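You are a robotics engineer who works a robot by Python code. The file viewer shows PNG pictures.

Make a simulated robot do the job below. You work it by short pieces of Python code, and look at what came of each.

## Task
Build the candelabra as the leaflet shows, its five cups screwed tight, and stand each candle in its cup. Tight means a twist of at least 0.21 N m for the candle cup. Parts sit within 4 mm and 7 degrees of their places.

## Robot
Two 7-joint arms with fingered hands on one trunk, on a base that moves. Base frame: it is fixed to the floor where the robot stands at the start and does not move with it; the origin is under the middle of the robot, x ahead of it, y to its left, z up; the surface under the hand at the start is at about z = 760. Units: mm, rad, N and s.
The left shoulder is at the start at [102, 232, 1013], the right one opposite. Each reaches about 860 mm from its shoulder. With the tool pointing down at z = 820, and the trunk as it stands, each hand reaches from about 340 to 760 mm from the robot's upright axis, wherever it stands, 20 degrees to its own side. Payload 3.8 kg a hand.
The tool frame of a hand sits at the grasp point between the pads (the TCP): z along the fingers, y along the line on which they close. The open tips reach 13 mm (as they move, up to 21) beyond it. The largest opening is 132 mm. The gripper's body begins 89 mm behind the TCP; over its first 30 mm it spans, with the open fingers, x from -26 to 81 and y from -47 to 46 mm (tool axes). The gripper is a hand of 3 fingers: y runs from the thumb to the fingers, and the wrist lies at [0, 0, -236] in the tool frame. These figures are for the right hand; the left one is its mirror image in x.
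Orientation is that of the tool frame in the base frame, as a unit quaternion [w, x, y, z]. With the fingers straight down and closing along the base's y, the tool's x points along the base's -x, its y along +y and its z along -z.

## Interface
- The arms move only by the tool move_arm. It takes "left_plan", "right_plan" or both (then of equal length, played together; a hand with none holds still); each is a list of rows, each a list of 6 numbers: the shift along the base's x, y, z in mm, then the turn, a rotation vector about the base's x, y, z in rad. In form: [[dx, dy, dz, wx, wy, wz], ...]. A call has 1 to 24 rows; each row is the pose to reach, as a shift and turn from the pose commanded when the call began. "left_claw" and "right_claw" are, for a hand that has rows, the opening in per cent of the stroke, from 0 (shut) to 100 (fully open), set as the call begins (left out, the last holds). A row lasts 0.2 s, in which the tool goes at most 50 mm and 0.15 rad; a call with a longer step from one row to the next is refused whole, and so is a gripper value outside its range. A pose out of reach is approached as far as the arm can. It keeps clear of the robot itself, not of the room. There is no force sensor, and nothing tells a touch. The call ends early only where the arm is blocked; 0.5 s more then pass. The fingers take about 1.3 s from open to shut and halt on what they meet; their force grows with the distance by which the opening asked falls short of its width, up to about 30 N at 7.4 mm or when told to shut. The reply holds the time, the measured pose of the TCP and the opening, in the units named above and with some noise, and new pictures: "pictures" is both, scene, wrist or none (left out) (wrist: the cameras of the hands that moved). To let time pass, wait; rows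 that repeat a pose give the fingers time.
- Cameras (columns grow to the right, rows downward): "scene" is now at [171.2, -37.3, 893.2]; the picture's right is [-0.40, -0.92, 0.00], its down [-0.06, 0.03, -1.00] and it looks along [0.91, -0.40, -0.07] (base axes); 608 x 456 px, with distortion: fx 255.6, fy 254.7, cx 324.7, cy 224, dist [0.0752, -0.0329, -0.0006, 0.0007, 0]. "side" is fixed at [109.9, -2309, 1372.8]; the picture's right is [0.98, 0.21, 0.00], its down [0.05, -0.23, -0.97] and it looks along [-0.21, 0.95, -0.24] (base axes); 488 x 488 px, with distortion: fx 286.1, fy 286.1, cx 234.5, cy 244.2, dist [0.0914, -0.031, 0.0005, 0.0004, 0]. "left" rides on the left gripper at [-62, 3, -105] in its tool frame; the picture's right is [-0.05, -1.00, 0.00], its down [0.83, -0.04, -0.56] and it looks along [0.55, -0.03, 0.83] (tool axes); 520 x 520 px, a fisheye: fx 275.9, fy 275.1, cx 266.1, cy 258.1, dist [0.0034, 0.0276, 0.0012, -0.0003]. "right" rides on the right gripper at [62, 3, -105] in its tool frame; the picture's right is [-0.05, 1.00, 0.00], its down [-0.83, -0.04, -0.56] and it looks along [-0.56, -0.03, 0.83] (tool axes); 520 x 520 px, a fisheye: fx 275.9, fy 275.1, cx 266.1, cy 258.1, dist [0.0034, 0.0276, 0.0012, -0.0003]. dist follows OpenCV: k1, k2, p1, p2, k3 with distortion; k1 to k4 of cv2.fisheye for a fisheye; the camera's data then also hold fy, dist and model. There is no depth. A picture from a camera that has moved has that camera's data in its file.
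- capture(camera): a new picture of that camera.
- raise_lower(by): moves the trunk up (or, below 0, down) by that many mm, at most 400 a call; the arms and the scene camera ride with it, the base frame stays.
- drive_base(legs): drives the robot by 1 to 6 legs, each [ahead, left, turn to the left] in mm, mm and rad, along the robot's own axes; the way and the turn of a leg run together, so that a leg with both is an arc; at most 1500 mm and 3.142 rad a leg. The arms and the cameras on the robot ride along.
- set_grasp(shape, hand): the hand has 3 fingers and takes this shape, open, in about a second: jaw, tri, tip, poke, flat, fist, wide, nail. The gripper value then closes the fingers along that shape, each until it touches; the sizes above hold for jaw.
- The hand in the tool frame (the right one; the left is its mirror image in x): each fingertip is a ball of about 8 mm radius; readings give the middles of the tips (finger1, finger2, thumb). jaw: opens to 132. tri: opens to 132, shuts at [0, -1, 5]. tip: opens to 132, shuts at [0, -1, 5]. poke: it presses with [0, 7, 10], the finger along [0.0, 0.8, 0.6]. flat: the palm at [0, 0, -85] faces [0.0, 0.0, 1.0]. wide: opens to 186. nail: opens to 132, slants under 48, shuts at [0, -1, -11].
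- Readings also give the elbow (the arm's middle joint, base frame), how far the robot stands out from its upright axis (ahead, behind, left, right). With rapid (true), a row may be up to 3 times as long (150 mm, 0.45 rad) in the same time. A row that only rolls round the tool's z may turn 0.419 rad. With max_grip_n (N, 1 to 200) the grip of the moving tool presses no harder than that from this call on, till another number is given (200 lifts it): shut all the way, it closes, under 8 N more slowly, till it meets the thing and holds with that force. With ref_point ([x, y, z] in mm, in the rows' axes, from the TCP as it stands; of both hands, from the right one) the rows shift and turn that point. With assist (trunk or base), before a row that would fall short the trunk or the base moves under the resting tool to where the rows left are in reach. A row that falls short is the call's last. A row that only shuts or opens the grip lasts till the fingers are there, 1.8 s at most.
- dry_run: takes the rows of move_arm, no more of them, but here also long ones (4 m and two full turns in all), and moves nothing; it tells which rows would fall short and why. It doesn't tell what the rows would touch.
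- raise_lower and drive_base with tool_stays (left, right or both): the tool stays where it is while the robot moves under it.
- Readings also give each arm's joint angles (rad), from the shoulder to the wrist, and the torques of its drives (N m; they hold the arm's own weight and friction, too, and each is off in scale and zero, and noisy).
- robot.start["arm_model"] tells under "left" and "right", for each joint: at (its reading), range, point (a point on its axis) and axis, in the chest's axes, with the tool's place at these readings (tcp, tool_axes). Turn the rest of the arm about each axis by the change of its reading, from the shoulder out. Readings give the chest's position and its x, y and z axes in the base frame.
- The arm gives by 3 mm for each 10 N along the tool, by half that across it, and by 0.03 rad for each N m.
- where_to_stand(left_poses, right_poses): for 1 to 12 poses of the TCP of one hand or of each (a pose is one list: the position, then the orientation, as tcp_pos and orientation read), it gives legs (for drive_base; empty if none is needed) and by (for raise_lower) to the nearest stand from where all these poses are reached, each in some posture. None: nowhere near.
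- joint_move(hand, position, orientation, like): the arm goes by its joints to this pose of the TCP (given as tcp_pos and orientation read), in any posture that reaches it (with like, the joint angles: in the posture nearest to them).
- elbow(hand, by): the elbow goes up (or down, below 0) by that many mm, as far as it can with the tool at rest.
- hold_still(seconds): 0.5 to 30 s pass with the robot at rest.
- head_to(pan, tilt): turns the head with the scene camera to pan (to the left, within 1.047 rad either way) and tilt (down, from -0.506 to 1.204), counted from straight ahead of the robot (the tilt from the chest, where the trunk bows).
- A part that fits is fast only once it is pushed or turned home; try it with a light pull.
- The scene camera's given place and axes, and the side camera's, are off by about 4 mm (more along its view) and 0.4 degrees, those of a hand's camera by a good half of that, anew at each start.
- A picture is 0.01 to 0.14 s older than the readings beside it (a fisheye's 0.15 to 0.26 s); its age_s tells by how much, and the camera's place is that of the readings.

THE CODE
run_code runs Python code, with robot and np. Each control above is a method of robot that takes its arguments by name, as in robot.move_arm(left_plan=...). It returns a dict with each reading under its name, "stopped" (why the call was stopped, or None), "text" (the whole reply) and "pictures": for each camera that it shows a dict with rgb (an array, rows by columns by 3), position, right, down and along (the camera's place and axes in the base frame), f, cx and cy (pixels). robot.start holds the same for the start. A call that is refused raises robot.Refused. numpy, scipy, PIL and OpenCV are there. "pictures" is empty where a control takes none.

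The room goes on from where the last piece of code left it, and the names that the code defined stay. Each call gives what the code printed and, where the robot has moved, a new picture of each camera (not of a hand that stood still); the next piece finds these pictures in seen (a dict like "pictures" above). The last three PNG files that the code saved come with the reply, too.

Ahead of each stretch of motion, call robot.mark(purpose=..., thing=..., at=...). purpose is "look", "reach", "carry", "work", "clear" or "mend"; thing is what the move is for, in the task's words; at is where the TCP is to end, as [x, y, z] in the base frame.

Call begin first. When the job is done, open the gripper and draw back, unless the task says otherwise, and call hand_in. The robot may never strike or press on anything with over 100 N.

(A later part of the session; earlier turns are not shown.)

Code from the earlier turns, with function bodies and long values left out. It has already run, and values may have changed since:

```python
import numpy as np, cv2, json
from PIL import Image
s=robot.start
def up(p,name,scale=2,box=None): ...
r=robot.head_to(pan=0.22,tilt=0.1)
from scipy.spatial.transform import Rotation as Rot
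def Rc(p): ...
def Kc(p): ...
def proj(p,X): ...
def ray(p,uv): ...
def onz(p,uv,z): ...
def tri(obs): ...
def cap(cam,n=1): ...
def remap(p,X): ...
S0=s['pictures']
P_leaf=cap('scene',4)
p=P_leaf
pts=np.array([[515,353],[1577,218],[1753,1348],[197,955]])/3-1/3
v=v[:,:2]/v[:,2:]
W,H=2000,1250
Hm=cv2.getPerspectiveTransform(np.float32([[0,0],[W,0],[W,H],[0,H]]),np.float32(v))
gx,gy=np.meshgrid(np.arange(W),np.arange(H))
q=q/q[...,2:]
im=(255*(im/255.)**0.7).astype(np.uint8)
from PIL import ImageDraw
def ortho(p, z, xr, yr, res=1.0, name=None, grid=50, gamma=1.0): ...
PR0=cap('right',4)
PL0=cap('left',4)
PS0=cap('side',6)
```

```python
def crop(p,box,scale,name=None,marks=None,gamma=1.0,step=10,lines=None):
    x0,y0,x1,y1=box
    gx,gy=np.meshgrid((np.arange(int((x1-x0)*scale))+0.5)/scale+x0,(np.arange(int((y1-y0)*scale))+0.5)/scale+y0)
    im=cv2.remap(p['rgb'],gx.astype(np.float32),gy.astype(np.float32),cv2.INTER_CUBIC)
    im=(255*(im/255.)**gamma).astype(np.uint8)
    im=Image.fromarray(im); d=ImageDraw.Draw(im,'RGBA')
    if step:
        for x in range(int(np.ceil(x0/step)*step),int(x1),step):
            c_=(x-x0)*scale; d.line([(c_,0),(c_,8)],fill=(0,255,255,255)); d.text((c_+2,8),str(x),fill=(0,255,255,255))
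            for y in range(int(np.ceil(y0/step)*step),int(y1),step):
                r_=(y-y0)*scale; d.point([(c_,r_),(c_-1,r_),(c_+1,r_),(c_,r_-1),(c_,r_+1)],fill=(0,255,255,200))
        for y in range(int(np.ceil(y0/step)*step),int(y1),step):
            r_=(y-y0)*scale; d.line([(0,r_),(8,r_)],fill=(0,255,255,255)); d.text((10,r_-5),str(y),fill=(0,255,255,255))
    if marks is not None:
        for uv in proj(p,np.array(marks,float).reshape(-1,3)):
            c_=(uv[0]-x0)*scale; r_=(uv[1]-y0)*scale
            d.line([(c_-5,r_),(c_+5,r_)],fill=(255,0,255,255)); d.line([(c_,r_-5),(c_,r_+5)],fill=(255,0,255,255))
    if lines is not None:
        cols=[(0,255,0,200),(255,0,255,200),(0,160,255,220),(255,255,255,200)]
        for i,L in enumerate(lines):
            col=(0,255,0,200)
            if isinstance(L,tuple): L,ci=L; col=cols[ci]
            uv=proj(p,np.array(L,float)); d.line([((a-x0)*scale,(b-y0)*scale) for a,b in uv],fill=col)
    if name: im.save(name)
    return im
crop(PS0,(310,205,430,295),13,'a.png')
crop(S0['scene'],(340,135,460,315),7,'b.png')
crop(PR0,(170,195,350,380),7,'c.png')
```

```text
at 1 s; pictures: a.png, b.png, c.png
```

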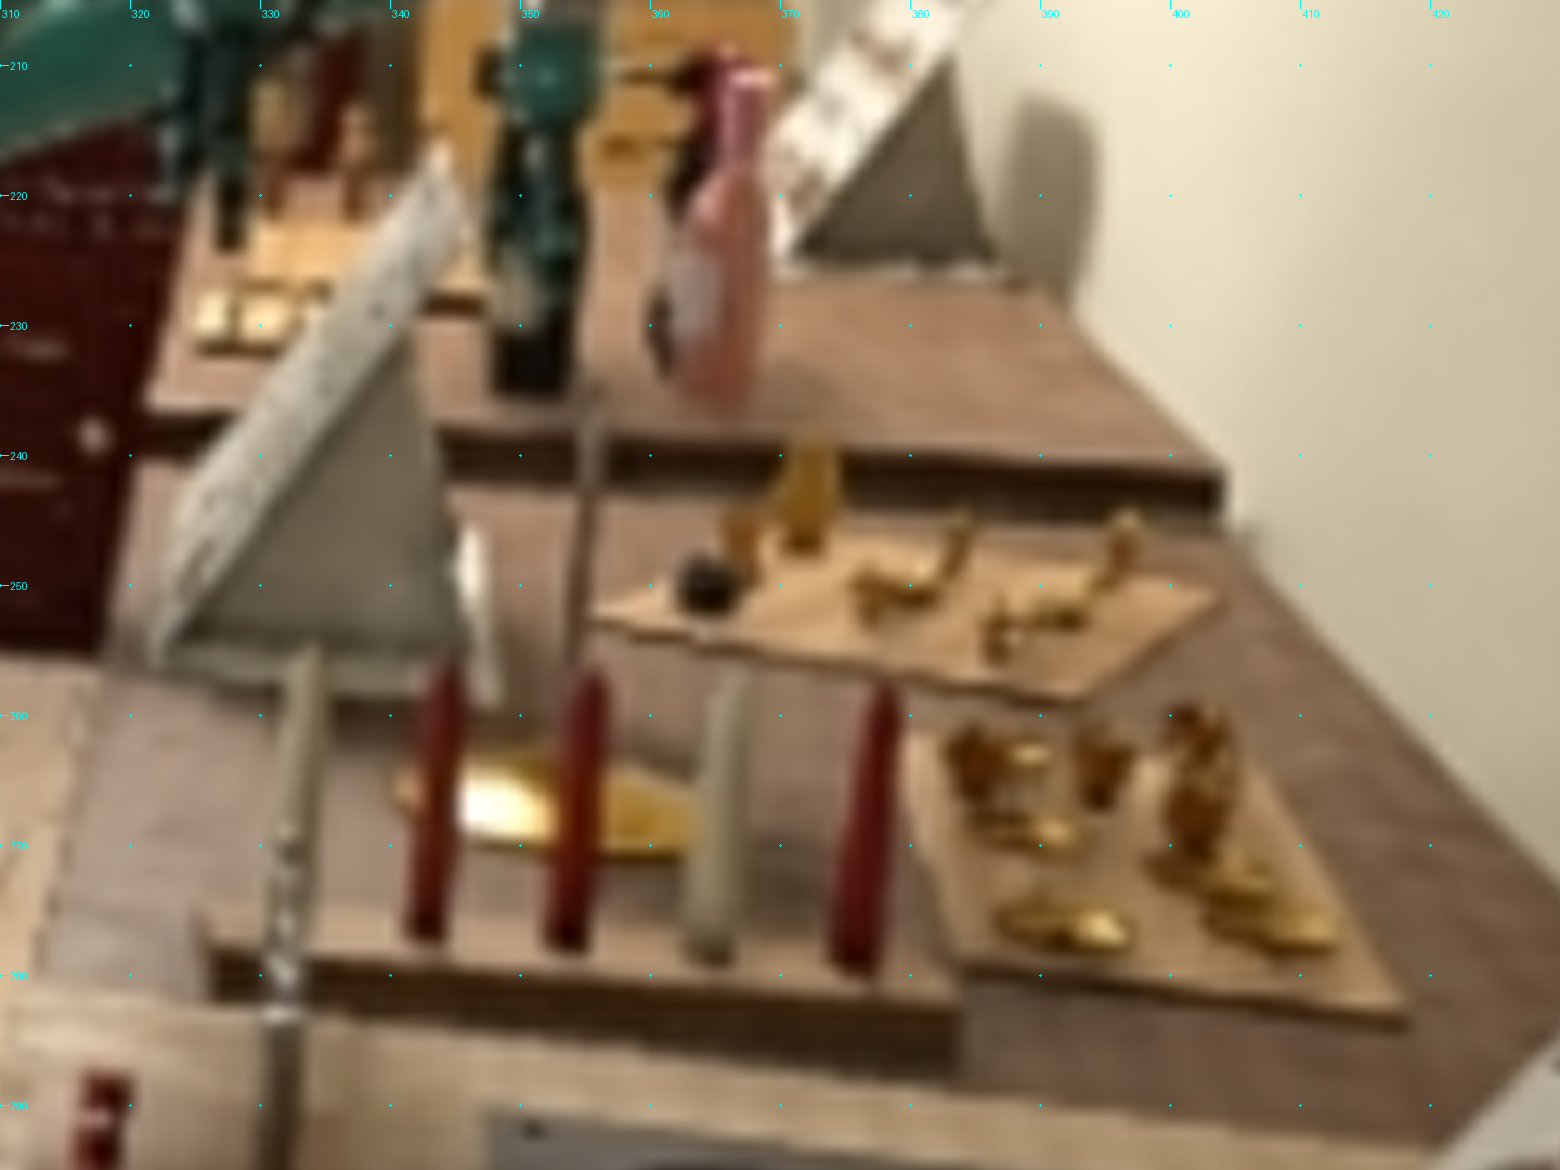

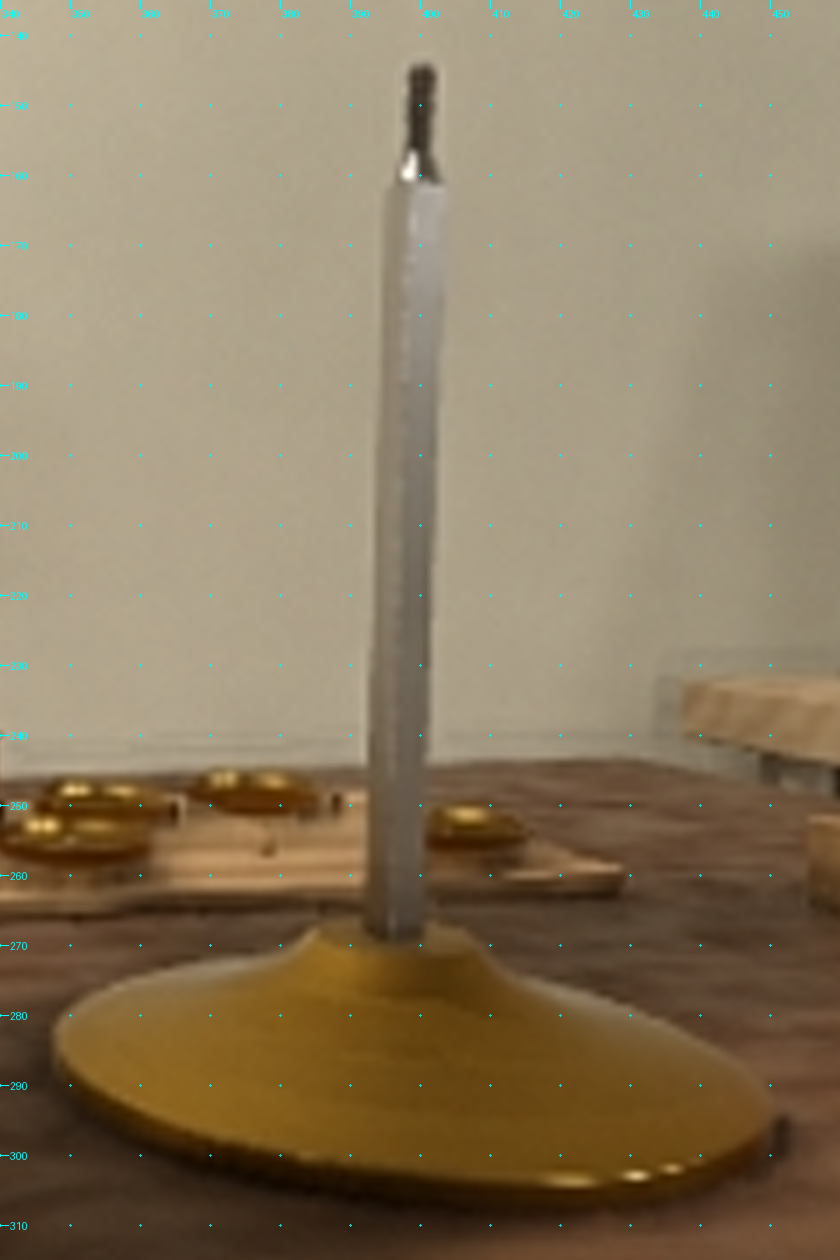

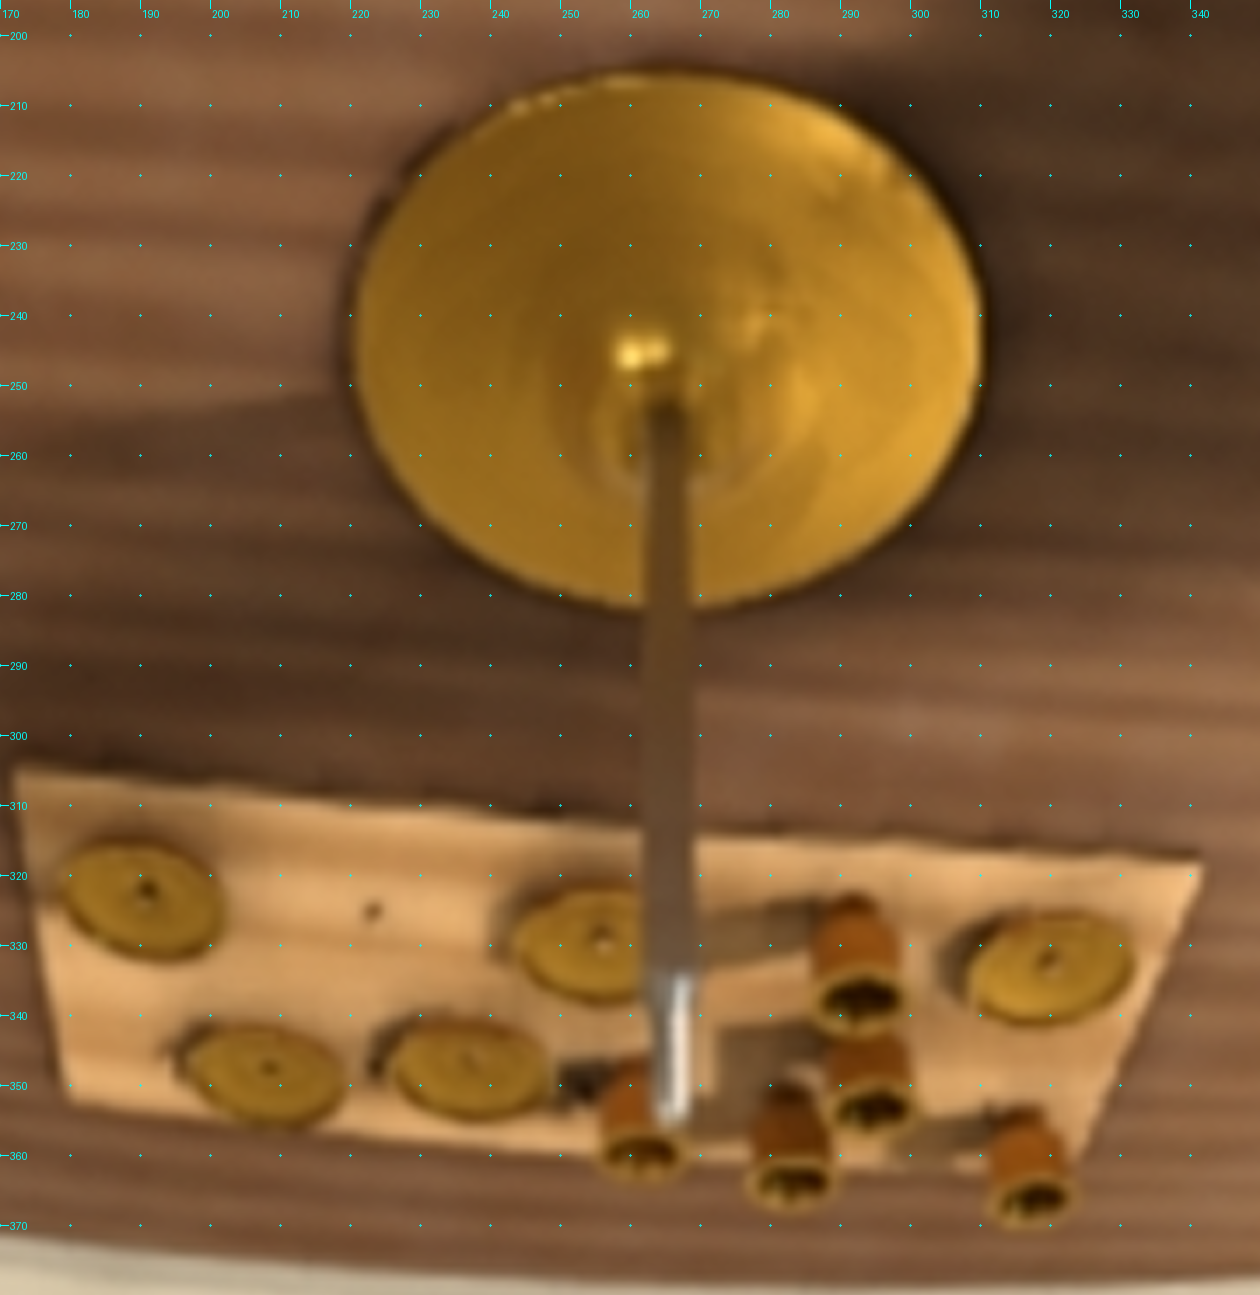

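```python
SC0=S0['scene']
print('rod top',tri([(SC0,(400.3,144.3)),(PR0,(266,354.5))]))
print('rod shoulder',tri([(SC0,(399.2,161)),(PR0,(265.5,336))]))
print('rod base',tri([(SC0,(396.3,268.5)),(PR0,(265,255)),(PL0,(488,200))]))
print('leaf top right',tri([(SC0,(274,87)),(P_leaf,(534.3,47)),(PS0,(345.5,223))]))
print('leaf top left',tri([(P_leaf,(176.5,101.5)),(PS0,(343.8,216))]))
for n,uv,z in [('vase',(371.7,247.3),765),('neck',(366.8,250),765),('ball',(364.3,250),785),('short a',(377,253),765),('short b',(383.8,244.5),810),('long a',(386.5,255.5),765),('long b',(396.6,244.5),810),('c1',(355.5,252),765),('c2',(392.8,258),765),('c3',(404,251),765)]:
    print(n,onz(PS0,uv,z))
print(onz(PL0,(203,93),765), onz(PL0,(182,31),800),onz(PL0,(95,8),815))
crop(SC0,(280,228,440,272),10,'a.png')
crop(PL0,(400,0,520,100),10,'b.png')
crop(SC0,(440,170,608,310),8,'c.png')
```

```text
rod top (array([ 505.875, -316.049,  991.293]), [array([0.7, 0.4]), array([0.8, 0.7])])
rod shoulder (array([ 505.775, -315.915,  964.863]), [array([1.2, 0.7]), array([1.4, 1.3])])
rod base (array([ 503.986, -315.458,  791.23 ]), [array([2.4, 0.2]), array([1.8, 0.4]), array([ 0.4, -1.1])])
leaf top right (array([ 457.127, -103.754, 1019.684]), [array([0.4, 1.4]), array([-0.4,  1. ]), array([-0.1, -0.3])])
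leaf top left (array([ 499.908,  297.079, 1016.992]), [array([2. , 3.4]), array([-0.3, -0.5])])
vase [730.733 235.522 765.   ]
neck [672.829 133.663 765.   ]
ball [635.811  49.151 785.   ]
short a [727.925  54.305 765.   ]
short b [797.413 163.738 810.   ]
long a [777.63   -5.579 765.   ]
long b [893.462 184.748 810.   ]
c1 [574.958  49.62  765.   ]
c2 [802.289 -66.806 765.   ]
c3 [943.996 163.329 765.   ]
[588.192  77.463 765.   ] [654.412  92.12  800.   ] [689.275 180.464 815.   ]
at 1 s; pictures: a.png, b.png, c.png
```

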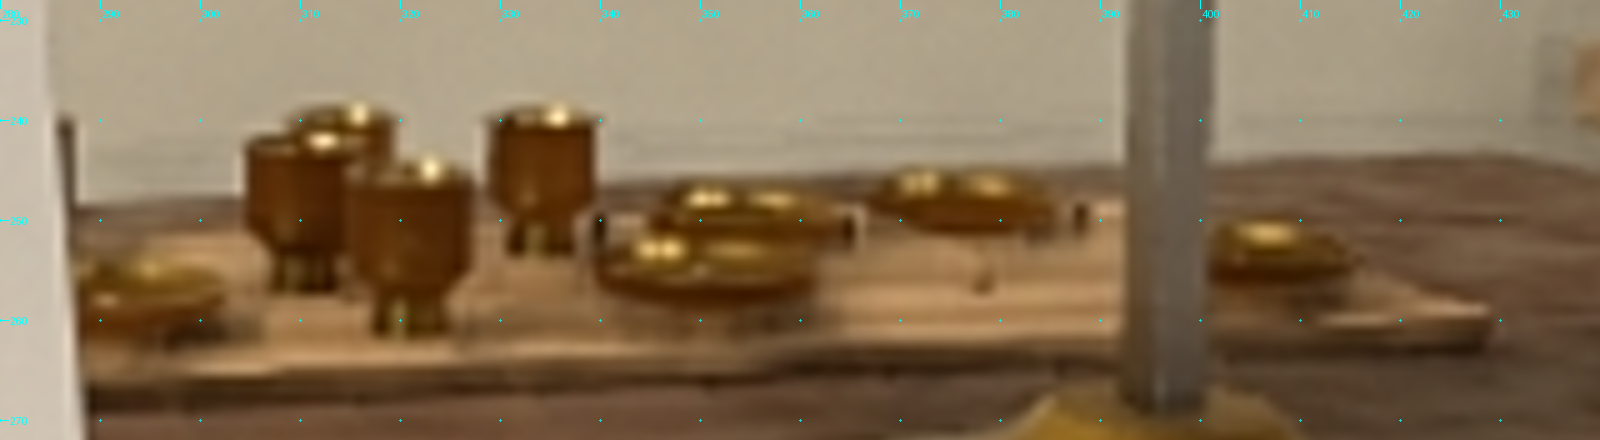

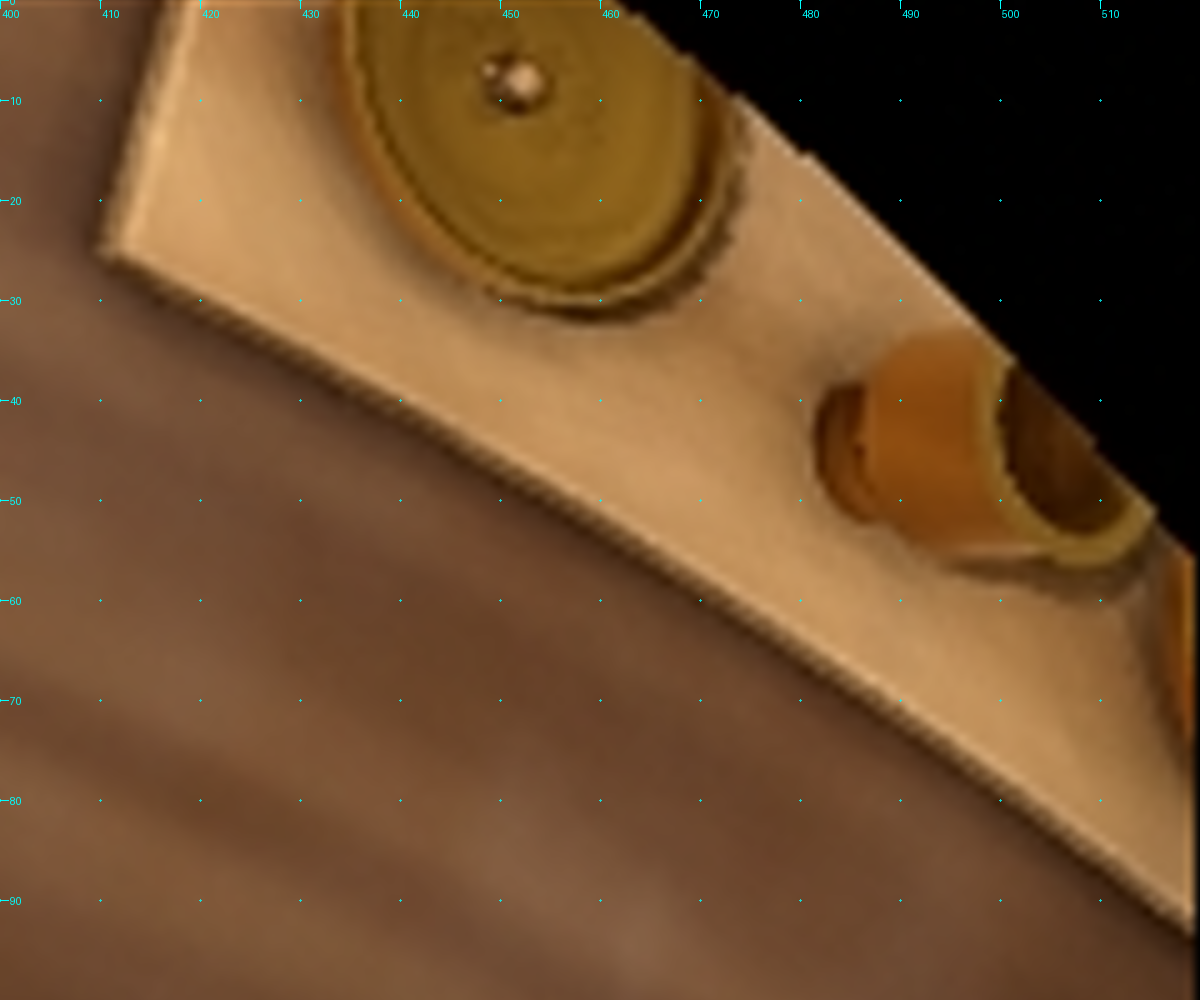

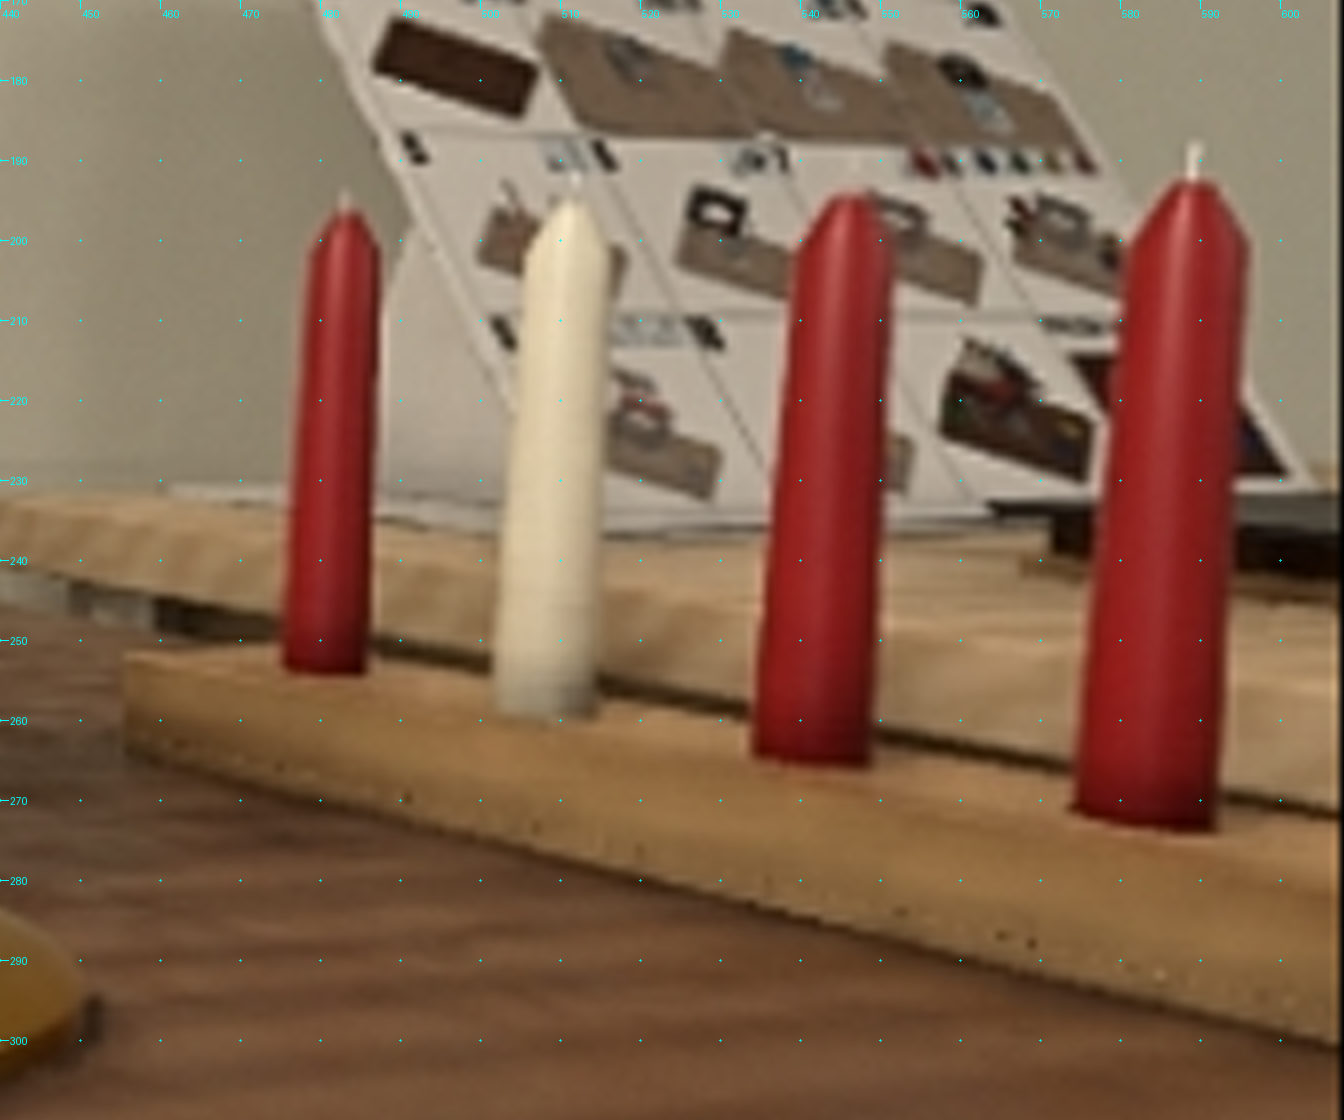

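```python
def slab(p,y,xr,zr,res=1.0,name=None,grid=100):
    xs=np.arange(xr[0],xr[1],res); zs=np.arange(zr[1],zr[0],-res)
    gx,gz=np.meshgrid(xs,zs)
    im=Image.fromarray(remap(p,np.stack([gx,np.full_like(gx,y,dtype=float),gz],-1))); d=ImageDraw.Draw(im,'RGBA')
    for x in np.arange(np.ceil(xr[0]/grid)*grid,xr[1],grid):
        c_=(x-xr[0])/res; d.line([(c_,0),(c_,im.height)],fill=(0,255,255,70)); d.text((c_+2,2),str(int(x)),fill=(255,0,0,255))
    for z in np.arange(np.ceil(zr[0]/grid)*grid,zr[1],grid):
        r_=(zr[1]-z)/res; d.line([(0,r_),(im.width,r_)],fill=(0,255,255,70)); d.text((2,r_),str(int(z)),fill=(255,0,0,255))
    if name: im.save(name)
slab(PS0,0,(-400,1000),(-50,1500),1.3,'a.png')
AM={h:{k:np.array(v,float) for k,v in s['arm_model'][h].items()} for h in ['left','right']}
def rodr(a,t):
    K=np.array([[0,-a[2],a[1]],[a[2],0,-a[0]],[-a[1],a[0],0]]); return np.eye(3)+np.sin(t)*K+(1-np.cos(t))*K@K
def fk(h,q,chest):
    m=AM[h]; R=np.eye(3); t=np.zeros(3); P=[];A=[]
    for i in range(7):
        a=m['axis'][i]/np.linalg.norm(m['axis'][i]); pt=m['point'][i]
        P.append(R@pt+t); A.append(R@a)
        Ri=rodr(a,q[i]-m['at'][i]); t=t+R@(pt-Ri@pt); R=R@Ri
    cp,cR=chest
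    return cR@(R@m['tcp']+t)+cp, cR@R@m['tool_axes'].T, np.array(P)@cR.T+cp, np.array(A)@cR.T
def chest_of(r): return (np.array(r['chest position'],float),np.array(r['chest axes'],float).T)
def q2R(q): return Rot.from_quat([q[1],q[2],q[3],q[0]]).as_matrix()
def R2q(R):
    q=Rot.from_matrix(R).as_quat(); return [float(q[3]),float(q[0]),float(q[1]),float(q[2])]
for h in AM:
    o=fk(h,s[h+'_joint angles'],chest_of(s)); print(o[0],o[1],o[2])
def Rtool(az,tilt,roll=0):
    # fingers lean from straight down toward azimuth az (deg); roll 0: tool y is 90 deg left of az
    return (Rot.from_euler('z',az,degrees=True)*Rot.from_euler('y',180-tilt,degrees=True)*Rot.from_euler('z',roll,degrees=True)).as_matrix()
print(Rtool(0,0),Rtool(0,30))
def pose(p,R): return [float(x) for x in p]+R2q(R)
for name,L in [('vase',[pose((745,278,815),Rtool(10,30))]),('long',[pose((850,130,790),Rtool(-25,30))]),('both',[pose((745,278,815),Rtool(10,30)),pose((850,130,790),Rtool(-25,30)),pose((505,-316,840),Rtool(-45,30)),pose((505,-316,1060),Rtool(-45,30))])]:
    print(name,robot.where_to_stand(left_poses=L)['text'])
```

```text
[523.662   2.863 987.057] [[-1.    -0.002 -0.   ]
 [-0.002  1.    -0.002]
 [ 0.    -0.002 -1.   ]] [[  71.466  174.     990.85 ]
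 [ 101.039  232.403 1012.664]
 [ 190.397  249.138 1045.783]
 [ 401.895  259.624 1129.2  ]
 [ 458.417  185.682 1164.989]
 [ 523.776    3.166 1223.389]
 [ 523.692    3.072 1168.404]]
[ 314.847 -305.912 1070.635] [[-1.     0.001  0.002]
 [ 0.001  1.     0.   ]
 [-0.002  0.    -1.   ]] [[  71.466 -173.8    990.85 ]
 [  85.721 -241.297  987.705]
 [  95.473 -324.073 1036.779]
 [ 137.248 -504.101 1169.599]
 [ 200.609 -453.377 1227.704]
 [ 314.27  -305.883 1306.99 ]
 [ 314.38  -305.89  1251.951]]
[[-1.  0.  0.]
 [ 0.  1.  0.]
 [-0.  0. -1.]] [[-0.866  0.     0.5  ]
 [ 0.     1.     0.   ]
 [-0.5    0.    -0.866]]
vase legs: [[75.0, 0.0, 0.0]]
by: 0.0
long legs: [[150.0, 0.0, 0.0]]
by: 0.0
both legs: [[150.0, -75.0, 0.0]]
by: 0.0
at 1 s; pictures: scene, side, a.png
```

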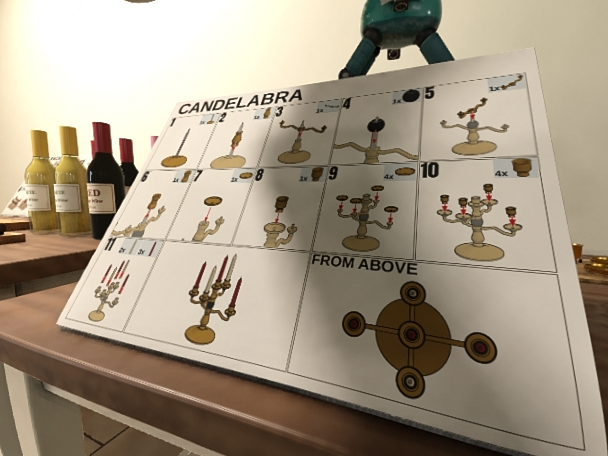

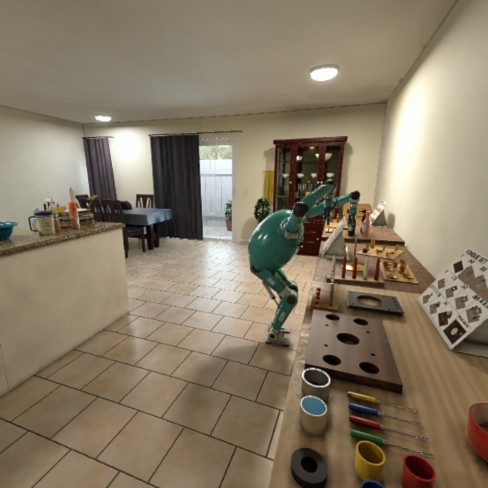

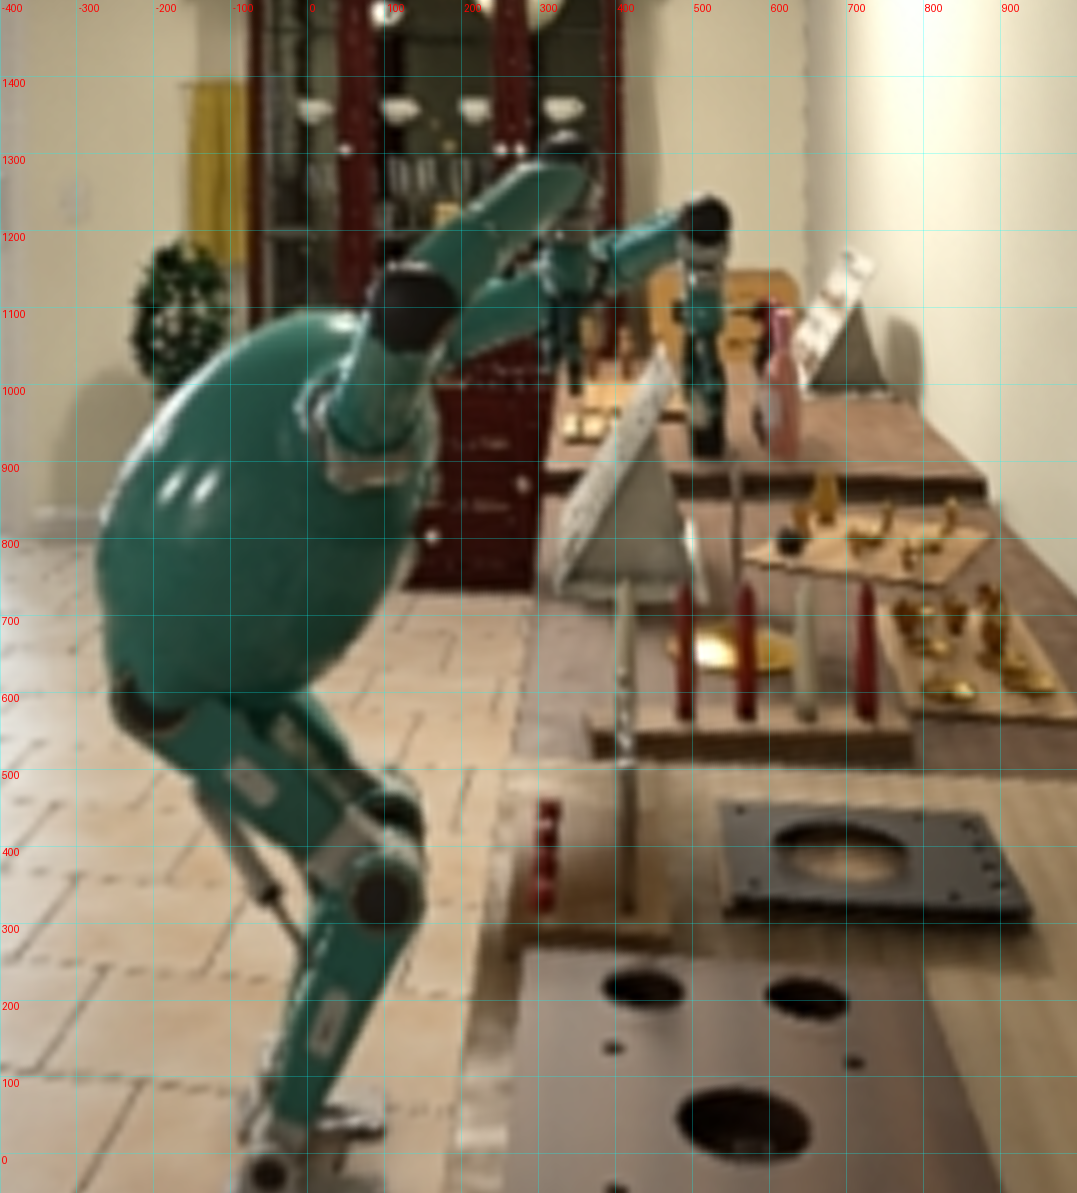

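```python
robot.mark(purpose="reach",thing="vase-shaped stem part",at=[524,2,1107])
r=robot.raise_lower(by=120)
print(r['text'])
```

```text
time_s: 3.4
left_tcp_pos: [526.4, 3.6, 1104.8]
left_orientation: [-0.001, 0.0, 1.0, 0.0]
left_width: 132.0
left_shape: jaw
left_fingertips: [[-11.8, 74.5, 4.8], [12.3, 73.8, 4.6], [0.2, -74.8, 4.1]]
left_joint angles: [2.187, 0.6, -1.127, 1.178, -1.367, 1.899, -0.449]
left_joint torques: [14.23, 3.4, 2.73, 0.37, -0.11, 0.13, 0.04]
left_elbow: [379.0, 244.1, 1241.5]
right_tcp_pos: [317.5, -306.8, 1188.3]
right_orientation: [-0.002, 0.0, 1.0, 0.0]
right_width: 131.9
right_shape: jaw
right_fingertips: [[12.8, 73.5, 4.6], [-12.6, 73.5, 4.7], [0.0, -74.9, 4.4]]
right_joint angles: [0.642, 2.45, 0.22, 1.897, -0.592, 1.696, 2.131]
right_joint torques: [6.09, 6.54, 6.04, -4.74, 0.1, 0.07, 0.12]
right_elbow: [58.5, -447.0, 1365.3]
trunk travel left (down, up): [-420.0, 62.0]
robot x, y, heading: [1.3, -2.8, 0.001]
stands out: [613.0, 280.0, 315.0, 527.0]
chest position: [27.6, -0.3, 1123.8]
chest axes: [[0.9342, 0.0001, -0.3568], [0.0, 1.0, 0.0001], [0.3568, -0.0001, 0.9342]]
head pan, tilt: [0.218, 0.099]
at 3 s; pictures: scene, right, left, side
```

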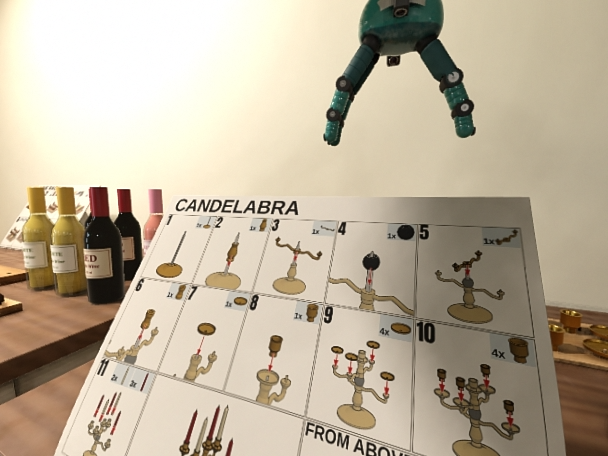

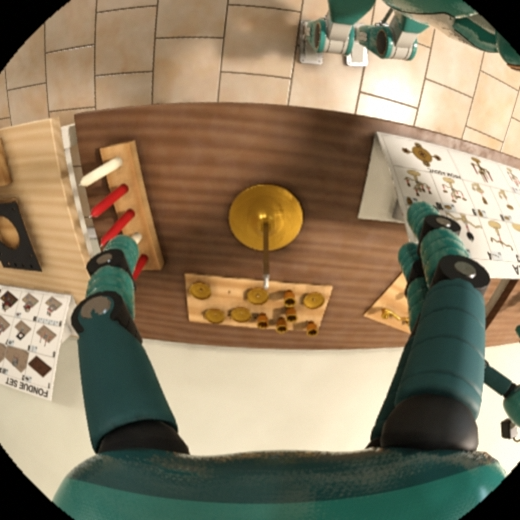

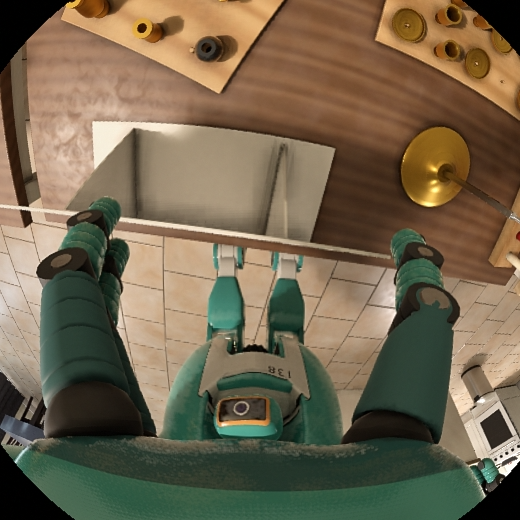

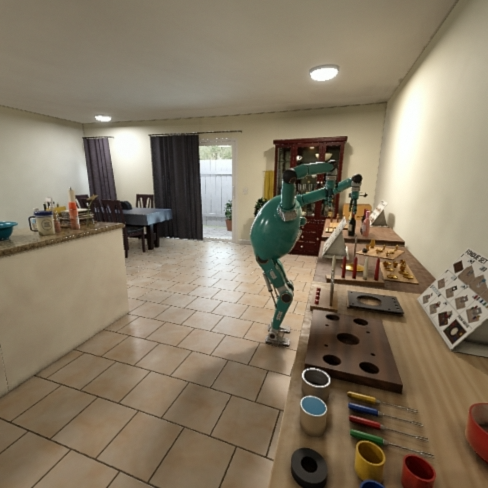

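```python
R1=r
P_leaf2=cap('scene',6); PR1=cap('right',4); PL1=cap('left',4); PS1=cap('side',4)
p=P_leaf2; print(p['position'])
crop(p,(100,205,300,385),7,'a.png',step=0)
crop(p,(300,0,500,160),6,'b.png')
slab(PS1,0,(-400,1000),(500,1500),1.0,'c.png')
```

```text
[ 193.7   20.1 1022. ]
at 3 s; pictures: a.png, b.png, c.png
```

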